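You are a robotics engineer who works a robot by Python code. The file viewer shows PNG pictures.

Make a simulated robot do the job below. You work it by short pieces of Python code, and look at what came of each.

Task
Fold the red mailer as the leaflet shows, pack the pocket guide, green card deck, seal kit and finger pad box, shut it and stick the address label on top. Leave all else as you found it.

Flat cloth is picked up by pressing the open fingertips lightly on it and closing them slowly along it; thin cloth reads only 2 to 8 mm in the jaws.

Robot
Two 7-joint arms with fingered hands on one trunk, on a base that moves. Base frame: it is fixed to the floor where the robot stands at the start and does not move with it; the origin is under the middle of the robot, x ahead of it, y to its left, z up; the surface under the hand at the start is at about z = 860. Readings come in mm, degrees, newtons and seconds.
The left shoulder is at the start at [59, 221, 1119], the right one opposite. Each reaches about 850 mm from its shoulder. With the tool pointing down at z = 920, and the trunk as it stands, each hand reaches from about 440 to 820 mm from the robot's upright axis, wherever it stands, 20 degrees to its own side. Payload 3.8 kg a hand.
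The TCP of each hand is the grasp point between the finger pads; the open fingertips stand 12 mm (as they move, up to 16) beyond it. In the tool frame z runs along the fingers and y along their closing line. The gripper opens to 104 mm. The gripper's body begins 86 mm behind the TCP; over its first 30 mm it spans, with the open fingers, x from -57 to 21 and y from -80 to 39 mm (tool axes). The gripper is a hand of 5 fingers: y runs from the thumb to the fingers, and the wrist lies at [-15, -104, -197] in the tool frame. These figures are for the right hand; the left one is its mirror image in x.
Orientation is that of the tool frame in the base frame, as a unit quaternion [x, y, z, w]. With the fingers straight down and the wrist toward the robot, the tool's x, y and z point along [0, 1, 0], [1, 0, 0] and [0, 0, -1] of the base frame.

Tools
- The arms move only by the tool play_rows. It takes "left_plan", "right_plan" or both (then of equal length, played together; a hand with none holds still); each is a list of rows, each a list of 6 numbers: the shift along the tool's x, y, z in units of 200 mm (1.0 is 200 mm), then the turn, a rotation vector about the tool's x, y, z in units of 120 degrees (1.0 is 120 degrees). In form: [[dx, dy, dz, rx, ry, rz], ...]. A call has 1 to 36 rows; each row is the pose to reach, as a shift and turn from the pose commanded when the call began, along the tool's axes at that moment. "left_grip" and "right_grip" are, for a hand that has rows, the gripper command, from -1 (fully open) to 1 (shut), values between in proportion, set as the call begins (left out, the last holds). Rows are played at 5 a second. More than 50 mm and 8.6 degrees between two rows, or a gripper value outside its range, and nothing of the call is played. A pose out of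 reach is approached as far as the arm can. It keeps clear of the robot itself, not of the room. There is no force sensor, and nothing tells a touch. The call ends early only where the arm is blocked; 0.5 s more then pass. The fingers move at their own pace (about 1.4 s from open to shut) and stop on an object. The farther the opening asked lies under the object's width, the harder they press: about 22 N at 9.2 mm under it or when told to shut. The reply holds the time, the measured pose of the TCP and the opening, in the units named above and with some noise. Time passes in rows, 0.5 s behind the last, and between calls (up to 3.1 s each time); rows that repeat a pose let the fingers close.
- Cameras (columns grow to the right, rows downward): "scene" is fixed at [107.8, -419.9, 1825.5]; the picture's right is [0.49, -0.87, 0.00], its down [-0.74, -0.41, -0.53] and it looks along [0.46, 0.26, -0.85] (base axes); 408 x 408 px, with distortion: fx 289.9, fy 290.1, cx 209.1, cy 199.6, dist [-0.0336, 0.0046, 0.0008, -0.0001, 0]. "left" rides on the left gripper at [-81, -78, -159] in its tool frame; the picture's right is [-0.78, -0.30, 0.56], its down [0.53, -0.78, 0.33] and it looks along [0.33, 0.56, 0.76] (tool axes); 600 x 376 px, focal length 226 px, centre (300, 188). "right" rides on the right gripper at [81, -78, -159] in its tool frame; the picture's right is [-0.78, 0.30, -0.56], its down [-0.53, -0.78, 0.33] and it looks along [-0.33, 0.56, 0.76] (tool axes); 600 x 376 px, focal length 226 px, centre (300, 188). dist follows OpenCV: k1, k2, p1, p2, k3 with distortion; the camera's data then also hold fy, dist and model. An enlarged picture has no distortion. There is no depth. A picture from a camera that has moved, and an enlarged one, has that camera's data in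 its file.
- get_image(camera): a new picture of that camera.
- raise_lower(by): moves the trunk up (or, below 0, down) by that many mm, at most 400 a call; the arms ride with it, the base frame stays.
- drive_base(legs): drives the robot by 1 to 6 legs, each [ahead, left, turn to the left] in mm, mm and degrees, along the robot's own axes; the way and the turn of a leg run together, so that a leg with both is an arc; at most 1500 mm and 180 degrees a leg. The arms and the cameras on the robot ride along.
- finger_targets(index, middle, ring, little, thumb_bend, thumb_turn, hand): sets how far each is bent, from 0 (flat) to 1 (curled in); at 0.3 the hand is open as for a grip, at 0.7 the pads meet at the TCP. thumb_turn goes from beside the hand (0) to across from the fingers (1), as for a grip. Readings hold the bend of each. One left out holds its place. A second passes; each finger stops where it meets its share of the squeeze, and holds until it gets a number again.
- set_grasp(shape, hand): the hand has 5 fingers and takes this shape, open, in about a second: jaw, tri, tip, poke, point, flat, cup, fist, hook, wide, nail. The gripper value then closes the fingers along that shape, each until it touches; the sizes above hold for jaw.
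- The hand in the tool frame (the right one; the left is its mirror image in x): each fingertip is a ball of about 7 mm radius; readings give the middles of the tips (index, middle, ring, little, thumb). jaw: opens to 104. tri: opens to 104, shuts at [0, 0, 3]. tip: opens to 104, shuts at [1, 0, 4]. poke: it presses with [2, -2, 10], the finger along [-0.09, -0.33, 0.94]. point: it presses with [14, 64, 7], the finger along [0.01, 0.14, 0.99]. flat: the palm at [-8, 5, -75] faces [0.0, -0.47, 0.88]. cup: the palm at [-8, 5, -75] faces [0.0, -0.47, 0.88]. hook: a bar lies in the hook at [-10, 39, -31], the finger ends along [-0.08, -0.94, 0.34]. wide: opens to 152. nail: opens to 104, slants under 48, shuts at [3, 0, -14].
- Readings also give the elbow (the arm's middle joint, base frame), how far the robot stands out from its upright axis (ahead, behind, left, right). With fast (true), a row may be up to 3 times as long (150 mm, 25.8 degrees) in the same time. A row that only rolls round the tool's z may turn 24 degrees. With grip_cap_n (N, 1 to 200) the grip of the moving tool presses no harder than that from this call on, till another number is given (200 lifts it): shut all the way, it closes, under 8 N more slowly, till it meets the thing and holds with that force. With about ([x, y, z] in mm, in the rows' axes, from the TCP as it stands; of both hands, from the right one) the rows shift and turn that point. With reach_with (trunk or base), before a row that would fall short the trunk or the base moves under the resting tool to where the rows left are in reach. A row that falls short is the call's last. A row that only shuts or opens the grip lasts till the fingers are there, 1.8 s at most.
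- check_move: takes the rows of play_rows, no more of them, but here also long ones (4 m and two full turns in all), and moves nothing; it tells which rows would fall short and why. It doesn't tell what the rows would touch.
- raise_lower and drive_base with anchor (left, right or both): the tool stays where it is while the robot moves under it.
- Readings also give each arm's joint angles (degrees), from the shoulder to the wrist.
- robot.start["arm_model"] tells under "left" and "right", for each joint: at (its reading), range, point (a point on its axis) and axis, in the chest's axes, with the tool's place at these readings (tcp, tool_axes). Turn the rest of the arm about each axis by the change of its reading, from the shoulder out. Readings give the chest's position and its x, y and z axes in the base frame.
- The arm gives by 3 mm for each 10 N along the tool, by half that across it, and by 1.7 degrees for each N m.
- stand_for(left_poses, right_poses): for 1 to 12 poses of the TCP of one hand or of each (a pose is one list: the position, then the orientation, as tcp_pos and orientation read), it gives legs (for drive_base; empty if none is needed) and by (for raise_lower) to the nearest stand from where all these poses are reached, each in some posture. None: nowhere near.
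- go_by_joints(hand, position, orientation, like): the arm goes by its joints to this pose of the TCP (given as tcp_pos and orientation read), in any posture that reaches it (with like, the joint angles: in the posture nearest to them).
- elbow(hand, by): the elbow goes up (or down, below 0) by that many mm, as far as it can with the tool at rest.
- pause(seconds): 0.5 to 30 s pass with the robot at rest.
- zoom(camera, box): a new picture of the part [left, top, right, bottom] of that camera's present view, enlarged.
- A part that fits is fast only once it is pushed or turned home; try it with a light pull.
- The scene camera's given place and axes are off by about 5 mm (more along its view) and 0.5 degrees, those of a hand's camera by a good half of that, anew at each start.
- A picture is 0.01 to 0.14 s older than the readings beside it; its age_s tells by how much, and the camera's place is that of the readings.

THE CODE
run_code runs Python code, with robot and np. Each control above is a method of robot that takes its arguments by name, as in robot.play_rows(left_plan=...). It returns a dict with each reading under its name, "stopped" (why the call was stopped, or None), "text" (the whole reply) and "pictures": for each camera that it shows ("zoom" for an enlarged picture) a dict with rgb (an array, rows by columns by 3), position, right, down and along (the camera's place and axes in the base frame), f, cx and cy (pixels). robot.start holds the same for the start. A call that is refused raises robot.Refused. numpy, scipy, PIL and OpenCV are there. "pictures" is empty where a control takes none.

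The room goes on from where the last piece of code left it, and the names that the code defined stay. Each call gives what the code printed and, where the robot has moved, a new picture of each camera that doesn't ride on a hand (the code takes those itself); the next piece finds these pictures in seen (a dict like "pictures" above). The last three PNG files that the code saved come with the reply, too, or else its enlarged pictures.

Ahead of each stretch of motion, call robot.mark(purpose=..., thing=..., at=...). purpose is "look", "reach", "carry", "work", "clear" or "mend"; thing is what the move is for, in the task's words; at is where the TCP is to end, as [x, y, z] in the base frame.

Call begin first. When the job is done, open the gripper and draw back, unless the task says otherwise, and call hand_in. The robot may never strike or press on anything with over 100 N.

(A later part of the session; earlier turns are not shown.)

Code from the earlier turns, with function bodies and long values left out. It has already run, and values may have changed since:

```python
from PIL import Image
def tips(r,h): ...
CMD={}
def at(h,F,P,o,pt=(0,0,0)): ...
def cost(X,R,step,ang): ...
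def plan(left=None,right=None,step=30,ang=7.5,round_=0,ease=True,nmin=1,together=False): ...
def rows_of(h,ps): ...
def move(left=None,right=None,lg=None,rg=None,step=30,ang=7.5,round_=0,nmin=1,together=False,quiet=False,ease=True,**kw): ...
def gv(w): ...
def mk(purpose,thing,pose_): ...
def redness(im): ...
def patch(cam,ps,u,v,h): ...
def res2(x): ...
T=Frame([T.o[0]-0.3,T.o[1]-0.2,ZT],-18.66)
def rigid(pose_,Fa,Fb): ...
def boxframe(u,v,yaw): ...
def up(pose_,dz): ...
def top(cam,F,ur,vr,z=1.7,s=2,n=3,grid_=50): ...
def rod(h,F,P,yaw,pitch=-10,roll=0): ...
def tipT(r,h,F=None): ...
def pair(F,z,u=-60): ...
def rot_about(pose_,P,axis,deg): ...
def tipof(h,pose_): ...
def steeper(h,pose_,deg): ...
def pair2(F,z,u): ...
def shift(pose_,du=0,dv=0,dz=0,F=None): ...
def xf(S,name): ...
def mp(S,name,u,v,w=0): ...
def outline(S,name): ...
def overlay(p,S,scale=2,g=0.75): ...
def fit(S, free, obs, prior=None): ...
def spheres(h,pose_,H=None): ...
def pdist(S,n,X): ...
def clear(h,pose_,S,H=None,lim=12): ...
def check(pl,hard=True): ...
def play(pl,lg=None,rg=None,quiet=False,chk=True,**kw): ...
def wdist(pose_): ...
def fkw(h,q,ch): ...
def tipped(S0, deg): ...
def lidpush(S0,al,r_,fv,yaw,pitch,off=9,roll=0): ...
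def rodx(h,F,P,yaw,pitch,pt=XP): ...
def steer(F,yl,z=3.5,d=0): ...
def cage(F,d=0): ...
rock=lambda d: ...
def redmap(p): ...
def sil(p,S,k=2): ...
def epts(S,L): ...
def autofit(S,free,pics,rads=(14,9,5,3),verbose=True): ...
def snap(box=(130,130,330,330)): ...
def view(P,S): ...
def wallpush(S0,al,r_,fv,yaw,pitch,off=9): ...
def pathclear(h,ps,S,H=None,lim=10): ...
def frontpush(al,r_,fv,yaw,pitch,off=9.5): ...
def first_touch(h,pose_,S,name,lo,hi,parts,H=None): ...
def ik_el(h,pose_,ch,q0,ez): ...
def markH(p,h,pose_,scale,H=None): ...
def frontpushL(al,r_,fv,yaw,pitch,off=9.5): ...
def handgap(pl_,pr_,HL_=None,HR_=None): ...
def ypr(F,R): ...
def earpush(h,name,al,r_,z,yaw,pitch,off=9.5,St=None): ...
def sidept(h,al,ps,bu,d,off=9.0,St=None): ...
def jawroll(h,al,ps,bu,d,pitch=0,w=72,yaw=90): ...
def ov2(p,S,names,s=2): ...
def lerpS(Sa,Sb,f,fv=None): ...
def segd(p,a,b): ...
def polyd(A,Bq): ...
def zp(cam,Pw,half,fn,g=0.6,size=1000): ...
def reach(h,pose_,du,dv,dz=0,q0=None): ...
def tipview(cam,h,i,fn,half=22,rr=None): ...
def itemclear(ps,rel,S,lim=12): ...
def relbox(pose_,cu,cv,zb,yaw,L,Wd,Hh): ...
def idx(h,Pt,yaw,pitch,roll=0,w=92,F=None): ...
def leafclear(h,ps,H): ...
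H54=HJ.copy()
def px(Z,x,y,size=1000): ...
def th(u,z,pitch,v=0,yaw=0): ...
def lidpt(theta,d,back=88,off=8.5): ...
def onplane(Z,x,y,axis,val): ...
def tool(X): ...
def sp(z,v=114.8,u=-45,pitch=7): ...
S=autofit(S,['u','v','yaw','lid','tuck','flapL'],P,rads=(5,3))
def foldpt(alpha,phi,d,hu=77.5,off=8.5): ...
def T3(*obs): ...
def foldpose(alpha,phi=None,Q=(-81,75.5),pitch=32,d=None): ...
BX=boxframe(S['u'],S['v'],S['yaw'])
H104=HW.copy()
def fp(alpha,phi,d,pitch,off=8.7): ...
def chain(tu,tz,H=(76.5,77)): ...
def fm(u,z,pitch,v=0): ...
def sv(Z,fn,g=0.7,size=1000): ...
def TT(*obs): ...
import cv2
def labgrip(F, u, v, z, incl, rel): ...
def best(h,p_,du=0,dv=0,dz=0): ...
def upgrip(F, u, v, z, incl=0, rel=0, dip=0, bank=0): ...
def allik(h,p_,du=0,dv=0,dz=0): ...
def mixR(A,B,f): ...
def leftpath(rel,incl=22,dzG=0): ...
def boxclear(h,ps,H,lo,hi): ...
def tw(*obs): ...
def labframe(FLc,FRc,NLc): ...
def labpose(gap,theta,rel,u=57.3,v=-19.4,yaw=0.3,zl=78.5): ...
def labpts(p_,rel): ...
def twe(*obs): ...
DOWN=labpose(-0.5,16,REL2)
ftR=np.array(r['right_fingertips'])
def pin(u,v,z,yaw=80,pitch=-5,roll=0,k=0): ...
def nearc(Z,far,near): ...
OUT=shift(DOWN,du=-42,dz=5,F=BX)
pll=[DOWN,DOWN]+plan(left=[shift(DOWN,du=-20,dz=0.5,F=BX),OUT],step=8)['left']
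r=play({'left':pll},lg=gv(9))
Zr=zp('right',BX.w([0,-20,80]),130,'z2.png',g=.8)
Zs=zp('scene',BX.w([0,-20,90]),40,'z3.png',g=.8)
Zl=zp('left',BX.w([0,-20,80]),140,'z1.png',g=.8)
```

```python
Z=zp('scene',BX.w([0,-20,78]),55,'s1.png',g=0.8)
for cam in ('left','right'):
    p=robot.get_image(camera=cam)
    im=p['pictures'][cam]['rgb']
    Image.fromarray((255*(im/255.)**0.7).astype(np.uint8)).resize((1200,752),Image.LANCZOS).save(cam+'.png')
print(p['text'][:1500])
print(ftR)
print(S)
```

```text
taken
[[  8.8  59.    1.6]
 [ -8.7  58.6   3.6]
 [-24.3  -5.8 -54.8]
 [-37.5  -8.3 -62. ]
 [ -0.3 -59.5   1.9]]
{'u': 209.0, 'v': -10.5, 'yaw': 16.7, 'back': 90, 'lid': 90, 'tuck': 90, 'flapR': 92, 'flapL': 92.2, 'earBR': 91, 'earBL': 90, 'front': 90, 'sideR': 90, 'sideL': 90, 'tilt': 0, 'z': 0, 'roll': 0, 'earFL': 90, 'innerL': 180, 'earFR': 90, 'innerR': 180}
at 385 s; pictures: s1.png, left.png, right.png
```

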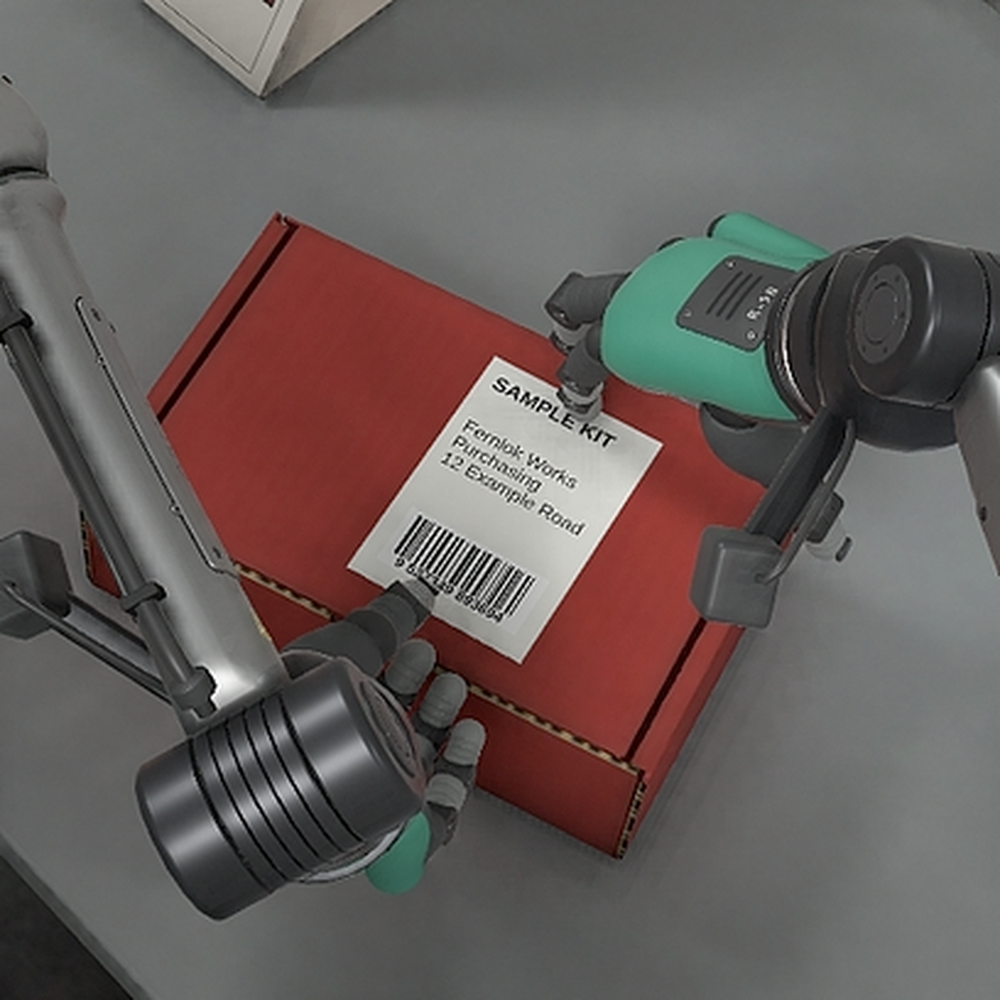

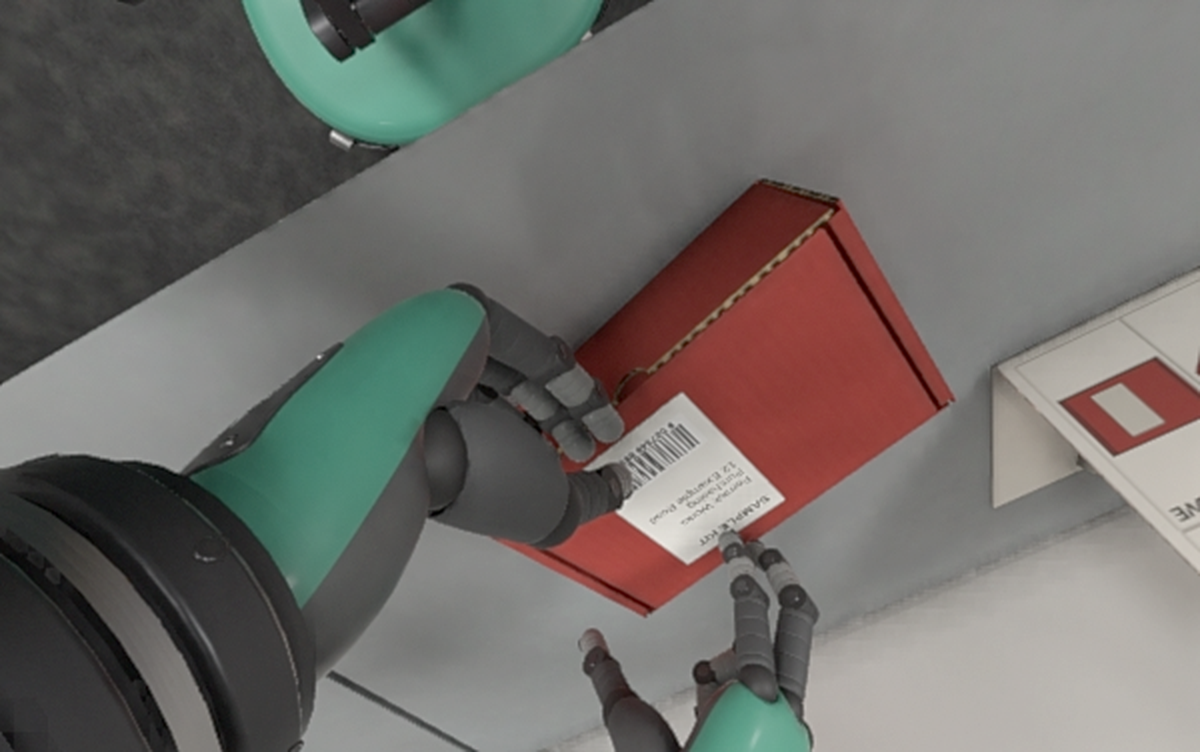

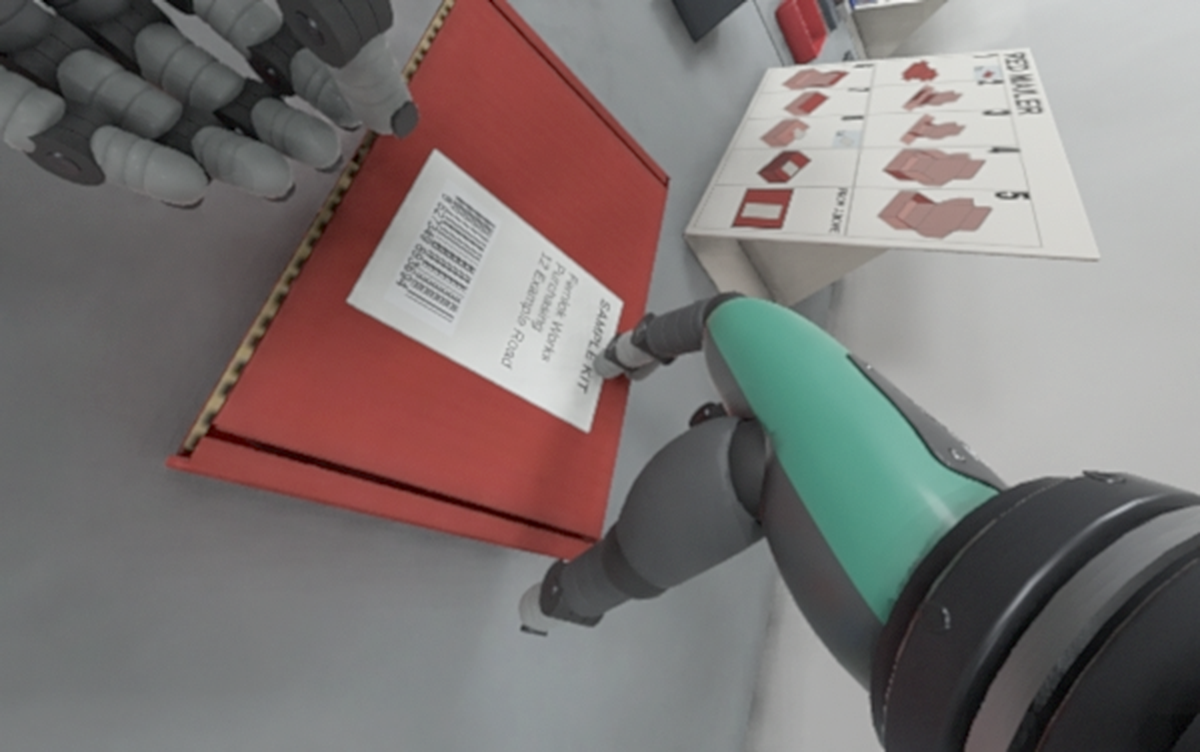

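```python
LP=at('left',T,[170,220,170],(-60,0))
for cand in [LP, at('left',T,[160,190,180],(-60,20)), at('left',T,[150,170,190],(-70,30))]:
    mid=(T.w([150,40,150]), mixR(CMD['left'][1],cand[1],0.35))
    pl=plan(left=[mid,cand],round_=40)
    print(len(pl['left']), check(pl,hard=False), pathclear('left',pl['left'],S,H104,lim=25), leafclear('left',pl['left'],H104), min(handgap(p_,CMD['right'],H104,H104) for p_ in pl['left']))
for u in (40,0,-40):
    P=pin(u,-23.5,87,roll=-8,k=1)
    print(u,[BX.l(P[0]+P[1]@f).round(1) for f in ftR], clear('right',P,S,H104))
```

```text
18 True {'front': (3.3, 10, 2), 'lid': (3.9, 10, 3), 'tuck': (3.9, 10, 3)} 130 64.0
19 True {'front': (6.9, 10, 2), 'lid': (7.4, 10, 3), 'tuck': (7.4, 10, 3)} 156 64.0
19 True {'front': (9.7, 10, 2), 'lid': (10.7, 10, 3), 'tuck': (10.7, 10, 3)} 183 63.0
40 [array([ 31.4, -21.7,  86.8]), array([ 48.6, -25.3,  87.2]), array([ 44.8, -84.6, 152.6]), array([ 56.4, -88.5, 161.7]), array([  18.4, -139.3,   97.9])] {'back': (9.2, 10), 'lid': (1.0, 0)}
0 [array([ -8.6, -21.7,  86.8]), array([  8.6, -25.3,  87.2]), array([  4.8, -84.6, 152.6]), array([ 16.4, -88.5, 161.7]), array([ -21.6, -139.3,   97.9])] {'lid': (1.0, 0)}
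-40 [array([-48.6, -21.7,  86.8]), array([-31.4, -25.3,  87.2]), array([-35.2, -84.6, 152.6]), array([-23.6, -88.5, 161.7]), array([ -61.6, -139.3,   97.9])] {'lid': (1.0, 0)}
at 388 s; pictures: scene
```

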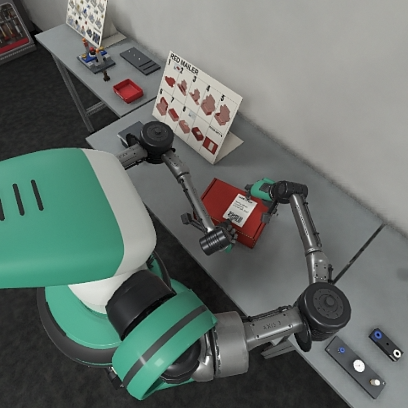

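```python
LP=at('left',T,[150,170,190],(-70,30))
m1=(T.w([128,-35,160]), mixR(CMD['left'][1],LP[1],0.08))
m2=(T.w([145,50,185]), mixR(CMD['left'][1],LP[1],0.45))
pl=plan(left=[m1,m2,LP],round_=30)
ok=check(pl,hard=False)
c1=pathclear('left',pl['left'][2:],S,H104,lim=30); c0=pathclear('left',pl['left'][:3],S,H54,lim=30)
print(len(pl['left']),ok,c0,c1,leafclear('left',pl['left'],H104),min(handgap(p_,CMD['right'],H104,H104) for p_ in pl['left']))
if ok and all(v[0]>8 for v in list(c0.values())+list(c1.values())):
    mk('clear','address label',LP)
    r=play(pl,lg=-1)
    Z=zp('scene',BX.w([0,-20,78]),55,'s1.png',g=0.8)
```

```text
20 True {'front': (21.1, 10, 0), 'lid': (21.5, 10, 0), 'tuck': (21.5, 10, 0)} {} 183 68.0
t 394.6 stopped None
left tcp [151.4 170.4 189.7] lag [ 1.4  0.4 -0.3] rot [-0. -0. -0.] w 98.7 q [ 49.  91. -60. 117. 154. -42. -84.]
right tcp [278.1 -72.8  95.2] lag [ 1.9  0.  -0.2] rot [ 0.5  0.3 -0.1] w 95.4 q [ 86.  33. -94.  84. 104. -51. -56.]
at 395 s; pictures: scene, s1.png
```

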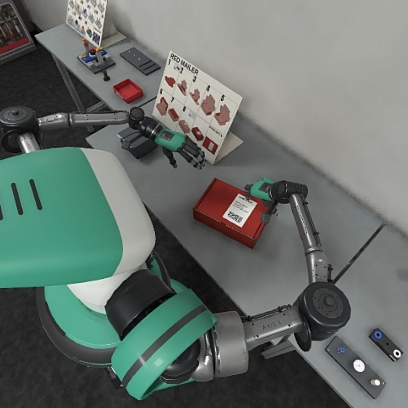

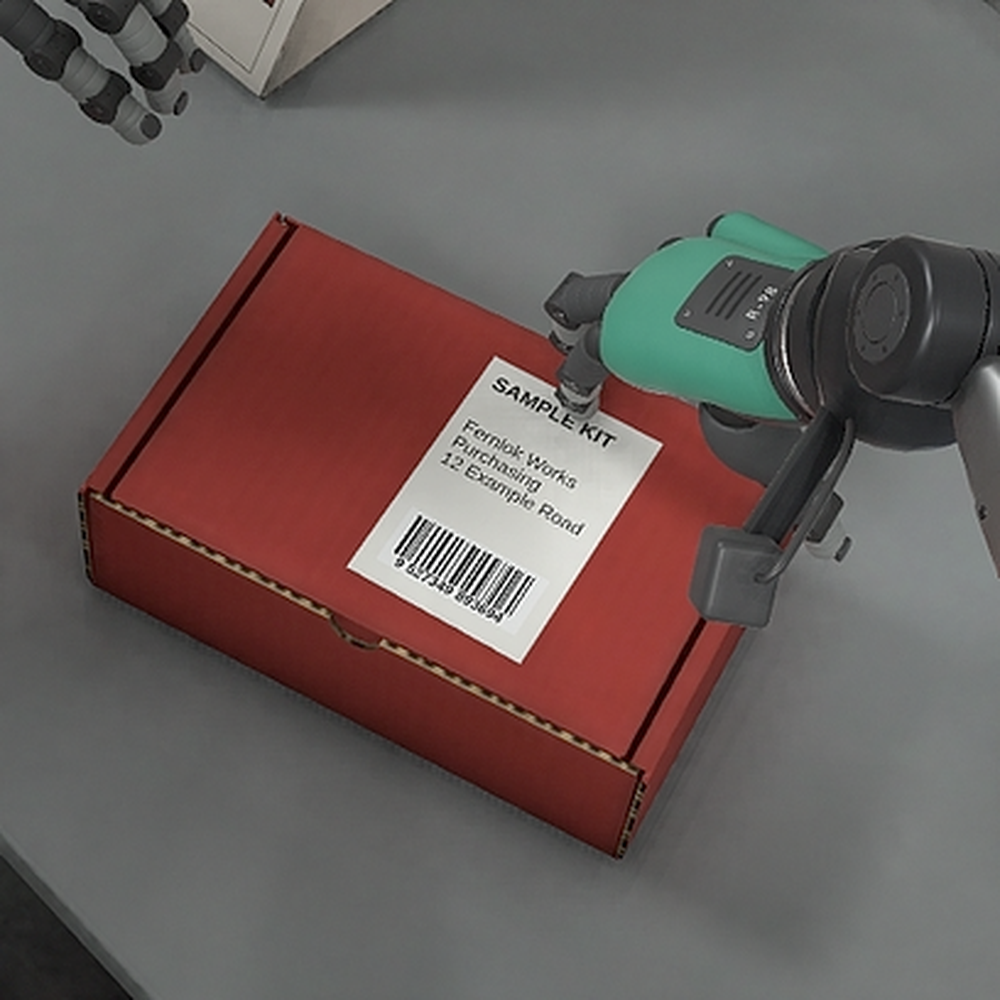

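```python
def pp(u,z,v=-23.5): return pin(u,v,z,roll=-8,k=1)
def rep(r):
    print('tips',[BX.l(t).round(1) for t in tips(r,'right')[:2]])
mk('work','address label',pp(38,81))
ps=[pin(49.5,-20,93,roll=-11), pp(42,94), pp(38,90), pp(38,85), pp(38,81.5), pp(38,81.5), pp(38,81.5)]
r=play({'right':ps}); rep(r)
mk('work','address label',pp(0,80))
ps=[pp(38,89), pp(30,96), pp(8,96), pp(0,91), pp(0,85), pp(0,80.5), pp(0,80.5), pp(0,80.5)]
r=play({'right':ps}); rep(r)
Z=zp('scene',BX.w([0,-20,78]),55,'s1.png',g=0.8)
p=robot.get_image(camera='right'); im=p['pictures']['right']['rgb']
Image.fromarray((255*(im/255.)**0.7).astype(np.uint8)).resize((1200,752),Image.LANCZOS).save('right.png')
```

```text
t 397.0 stopped None
left tcp [150.6 168.6 191.1] lag [ 0.6 -1.4  1.1] rot [ 0.  -0.1 -0.1] w 98.7 q [ 49.  91. -60. 117. 154. -42. -83.]
right tcp [258.8 -78.6  92.3] lag [0.9 1.6 3.2] rot [ 1.1 -0.3  0.1] w 96.3 q [ 86.  35. -95.  86. 107. -53. -56.]
tips [array([ 31.4, -20.5,  84.2]), array([ 48.6, -25. ,  85.4])]
t 399.2 stopped None
left tcp [150.7 168.7 191. ] lag [ 0.7 -1.3  1. ] rot [ 0.  -0.1 -0.1] w 98.7 q [ 49.  91. -60. 117. 154. -42. -83.]
right tcp [223.5 -92.5  90.9] lag [ 2.  -1.4  2.8] rot [ 1.1 -0.4  0.1] w 96.4 q [ 86.  41. -96.  97. 103. -51. -51.]
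tips [array([ -6.4, -23.7,  82.8]), array([ 11. , -26.9,  84.7])]
at 400 s; pictures: scene, s1.png, right.png
```

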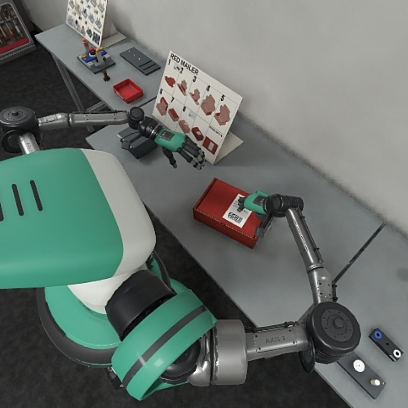

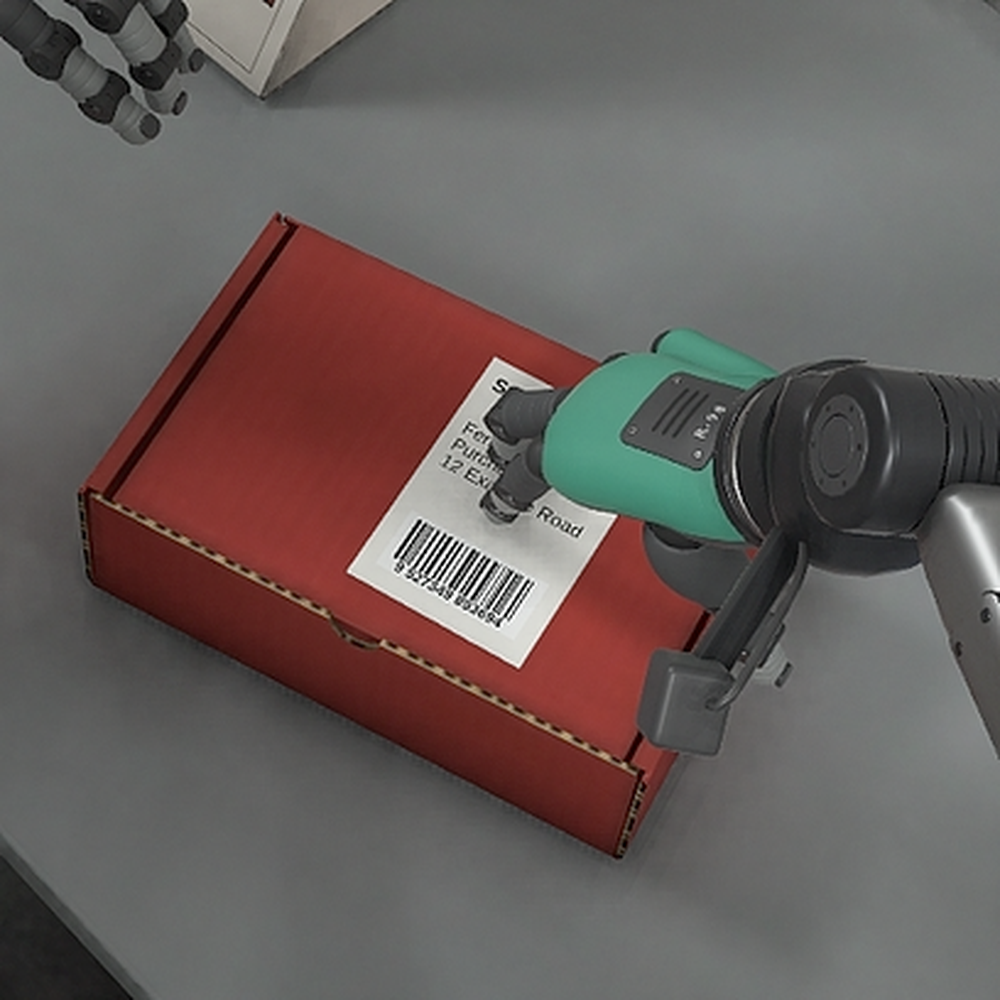

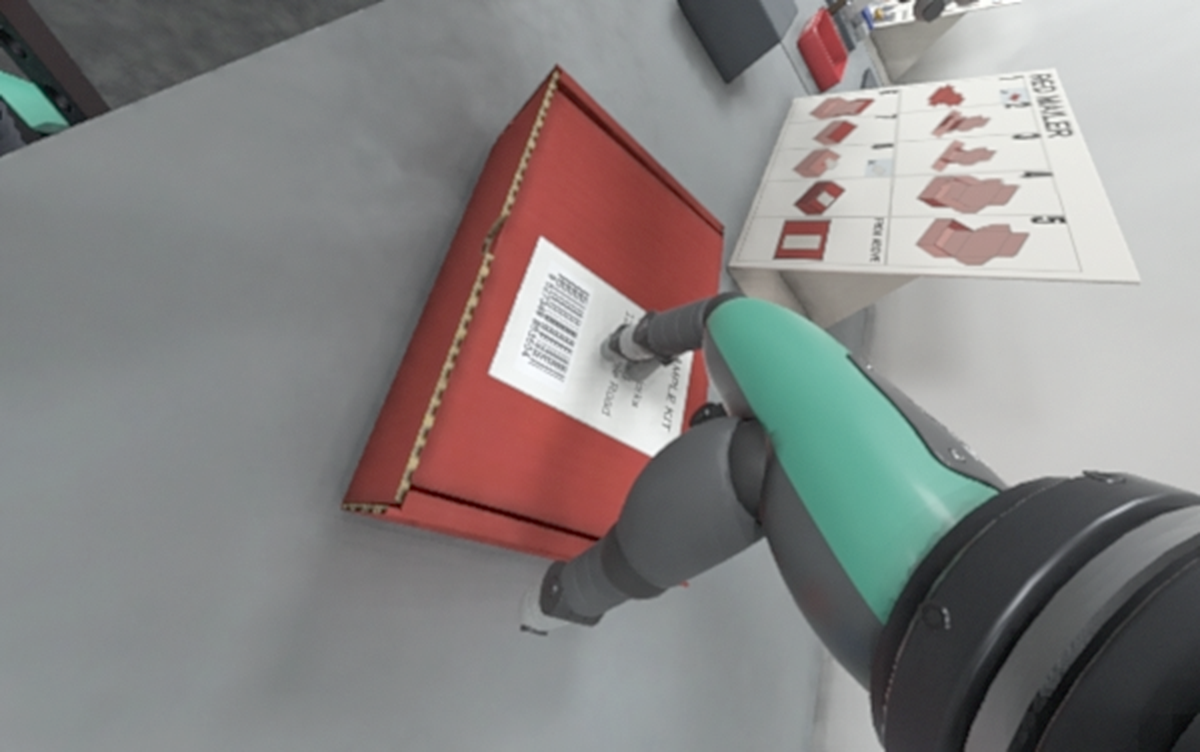

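```python
mk('work','address label',pp(0,78))
r=play({'right':[pp(0,78),pp(0,78),pp(0,78)]}); rep(r)
mk('work','address label',pp(-38,77))
ps=[pp(0,87), pp(-8,95), pp(-30,95), pp(-38,90), pp(-38,83), pp(-38,77.5), pp(-38,77.5), pp(-38,77.5)]
r=play({'right':ps}); rep(r)
Z=zp('scene',BX.w([0,-20,78]),55,'s0.png',g=0.8)
RP=at('right',BX,[0,-215,185],(70,0))
pl=plan(right=[pp(-38,95),pp(-36,135,v=-45),RP],round_=20)
print(check(pl,hard=False),pathclear('right',pl['right'][2:],S,H104,lim=20))
mk('clear','address label',RP)
r=play(pl,rg=-1)
Z=zp('scene',BX.w([0,0,70]),55,'s1.png',g=0.8)
```

```text
t 401.5 stopped None
left tcp [150.6 168.5 191.2] lag [ 0.6 -1.5  1.2] rot [ 0.1 -0.  -0.1] w 98.7 q [ 49.  91. -60. 117. 154. -42. -83.]
right tcp [224.1 -90.9  89.4] lag [2.6 0.2 3.8] rot [ 1.4 -0.3 -0. ] w 96.2 q [ 86.  42. -96.  97. 103. -51. -51.]
tips [array([ -5.2, -22.3,  81.7]), array([ 12.2, -24.9,  84.1])]
t 403.4 stopped None
left tcp [150.9 168.7 190.9] lag [ 0.9 -1.3  0.9] rot [ 0.  -0.1 -0. ] w 98.7 q [ 49.  91. -60. 117. 154. -42. -83.]
right tcp [ 187.3 -102.    89.2] lag [2.2 0.  4.1] rot [ 1.2 -0.2 -0.3] w 96.3 q [ 87.  47. -98. 106. 100. -49. -46.]
tips [array([-43.4, -22.4,  81.2]), array([-26. , -25. ,  83.7])]
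True {}
t 406.5 stopped None
left tcp [152.2 170.9 188.8] lag [ 2.2  0.9 -1.2] rot [-0. -0. -0.] w 98.7 q [ 49.  91. -60. 117. 154. -42. -83.]
right tcp [ 272.2 -217.1  185.3] lag [ 1.5 -0.7  0.3] rot [ 0.3  0.2 -0.2] w 97.0 q [ 92.  51. -89.  82. 121. -70. -61.]
at 407 s; pictures: scene, s0.png, s1.png
```

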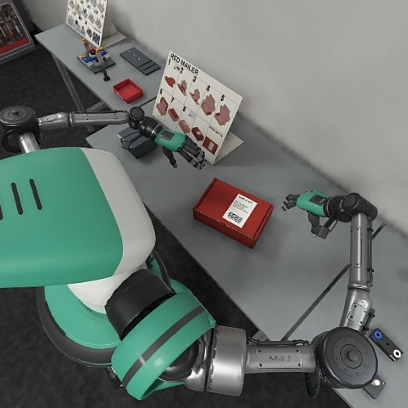

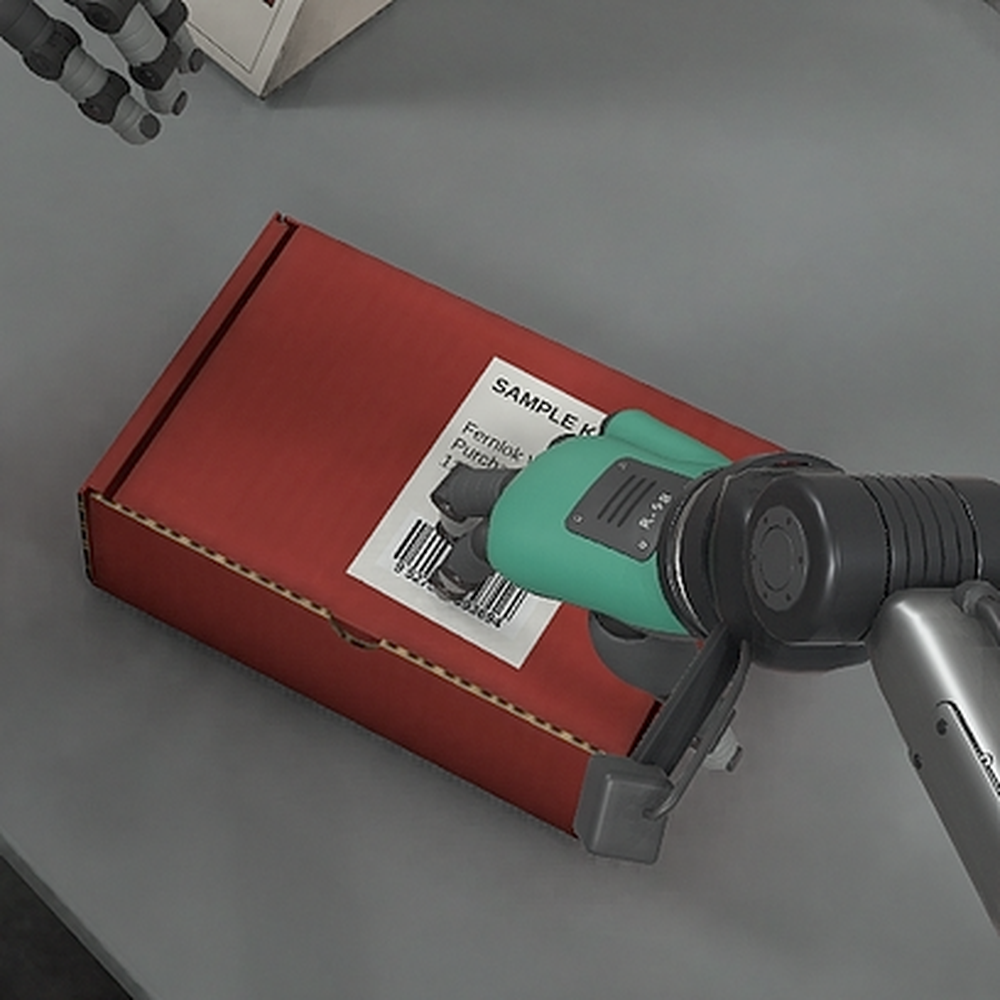

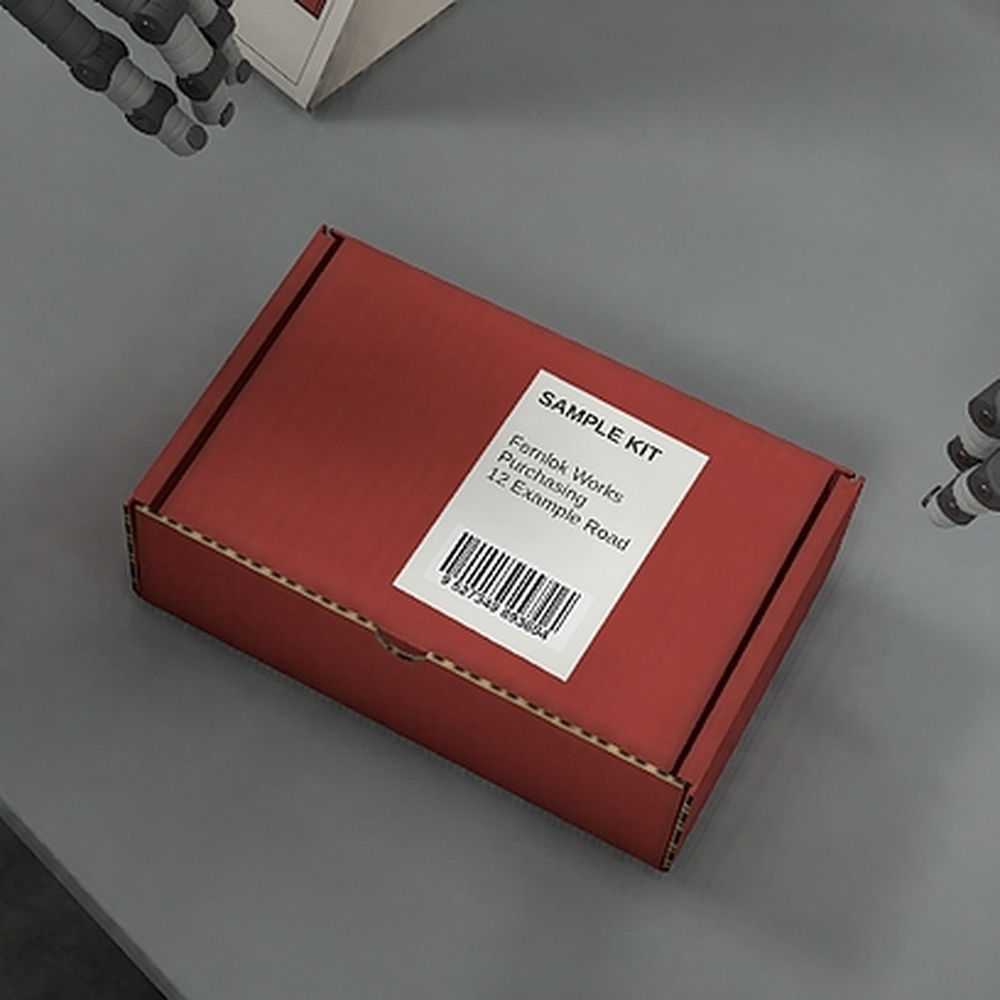

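```python
Zl=zp('left',BX.w([0,-10,70]),110,'l.png',g=0.7)
Zr=zp('right',BX.w([0,-10,70]),110,'r.png',g=0.7)
now=robot.get_image(camera='scene')['pictures']['scene']['rgb']
st=robot.start['pictures']['scene']['rgb']
Image.fromarray(np.hstack([st,now])).resize((1632,816),Image.LANCZOS).save('cmp.png')
```

```text
at 410 s; pictures: l.png, r.png, cmp.png
```

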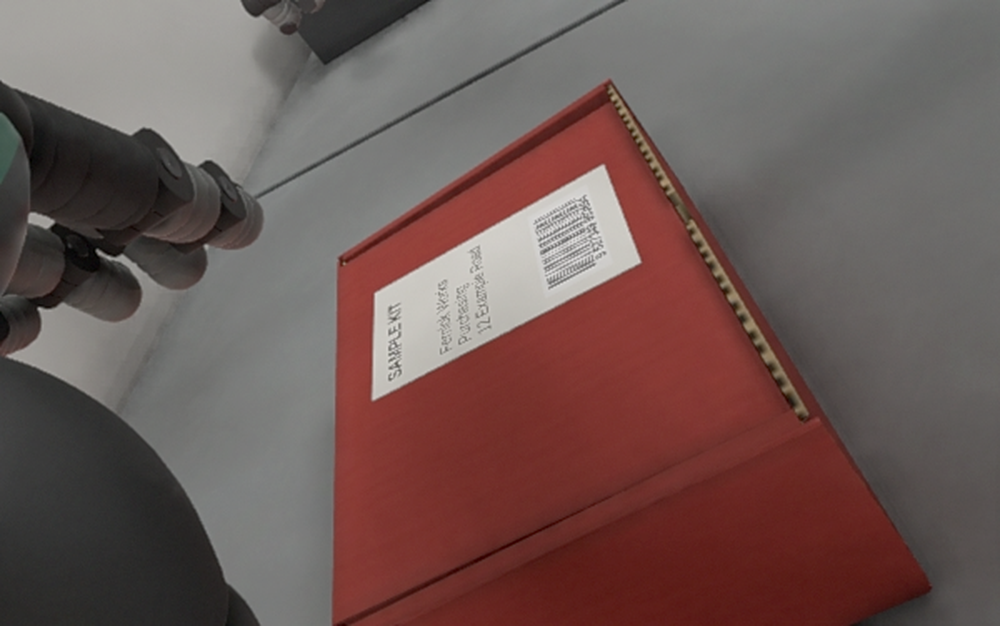

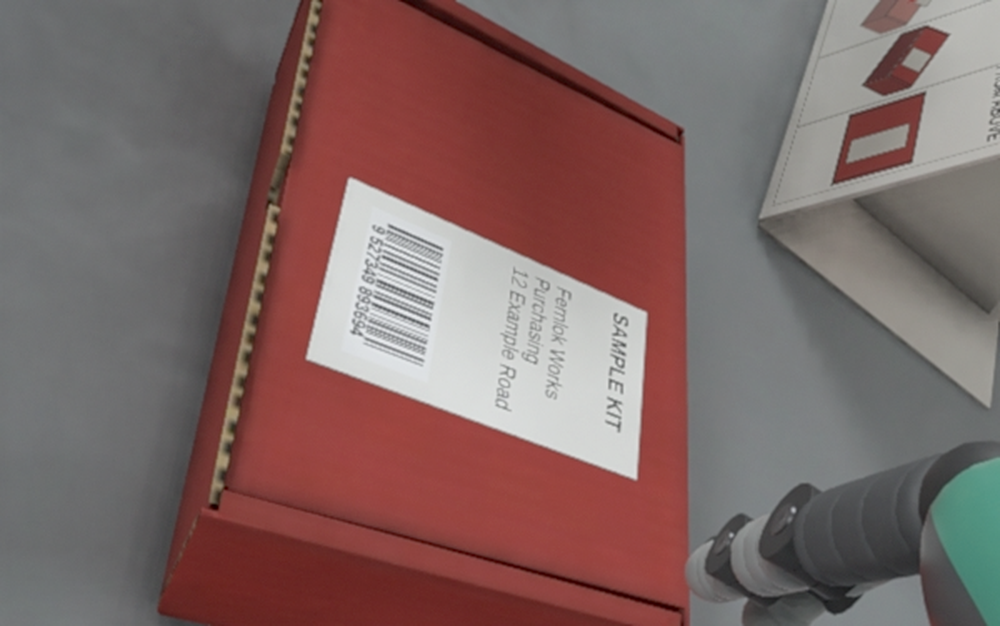

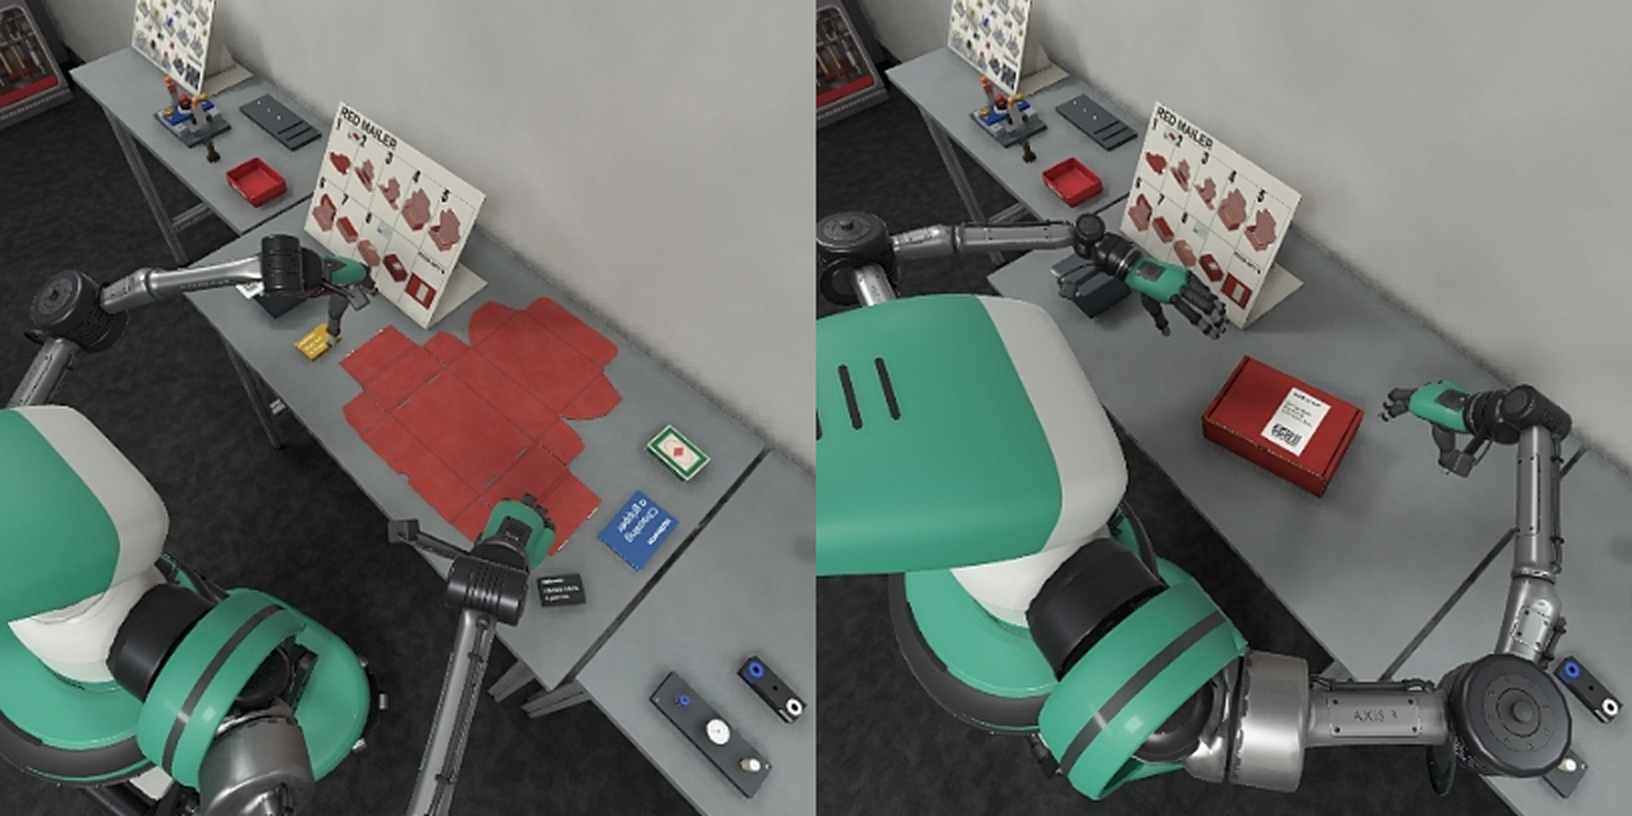

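```python
Z2=zp('scene',BX.w([0,0,70]),55,'s2.png',g=0.8)
print('mean change since the hands left',np.abs(cv2.GaussianBlur(Z2['rgb'],(0,0),2).astype(float)-cv2.GaussianBlur(Z['rgb'],(0,0),2)).mean().round(2))
k=Z2['rgb'].shape[1]/1000
C=[]
for (x,y),z in zip([(541,369),(709,457),(567,681),(393,585)],[78,78,75,75]):
    d=Z2['along']+Z2['right']*(x*k-Z2['cx'])/Z2['f']+Z2['down']*(y*k-Z2['cy'])/Z2['f'] if isinstance(Z2['along'],np.ndarray) else np.array(Z2['along'])+np.array(Z2['right'])*(x*k-Z2['cx'])/Z2['f']+np.array(Z2['down'])*(y*k-Z2['cy'])/Z2['f']
    o=np.array(Z2['position']); t=(BX.w([0,0,z])[2]-o[2])/d[2]; C.append(BX.l(o+t*d))
C=np.array(C); print(C.round(1), C.mean(0).round(1))
e=(C[0]+C[1]-C[2]-C[3]); print('yaw',np.degrees(np.arctan2(e[1],e[0])).round(1))
```

```text
mean change since the hands left 0.26
[[ 57.8  12.5  78. ]
 [ 55.2 -63.5  78. ]
 [-58.5 -60.4  75. ]
 [-56.4  15.7  75. ]] [ -0.5 -23.9  76.5]
yaw -1.6
at 412 s; pictures: s2.png
```

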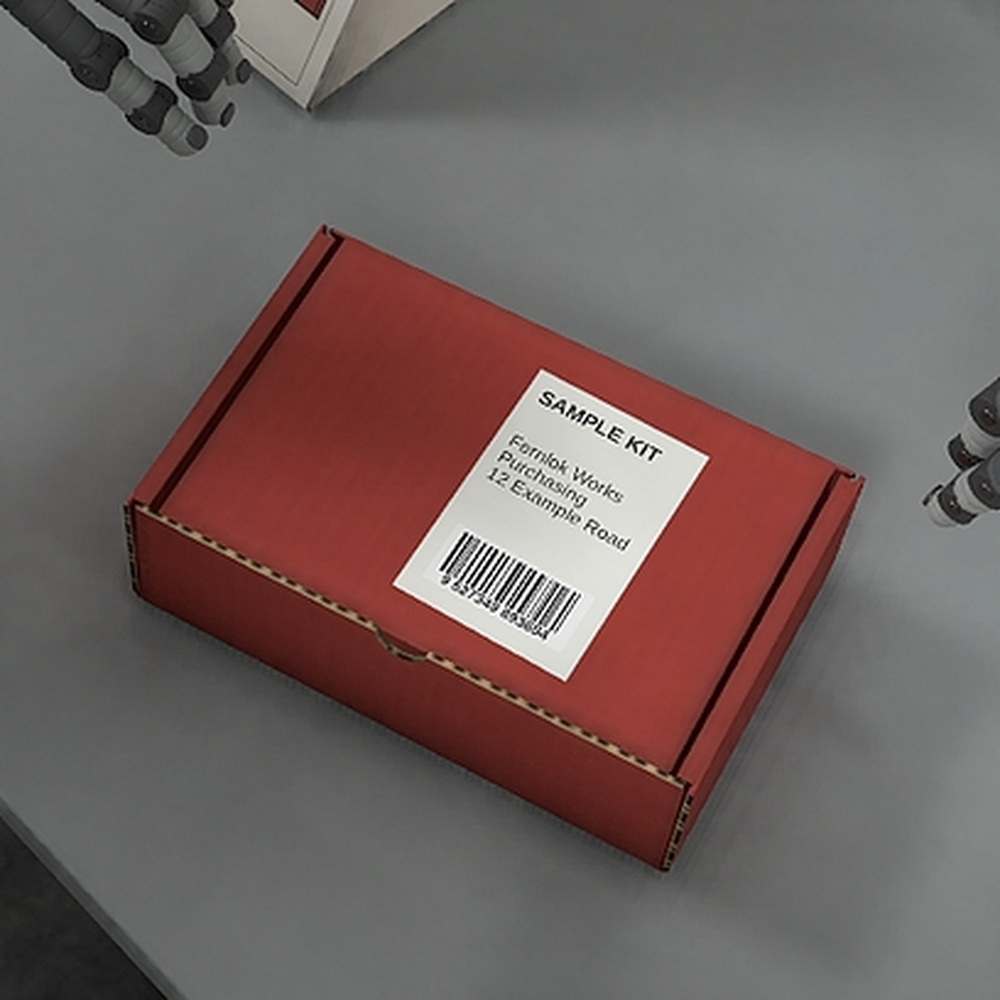

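Request:
hand_in()

```text
Handed in.
```

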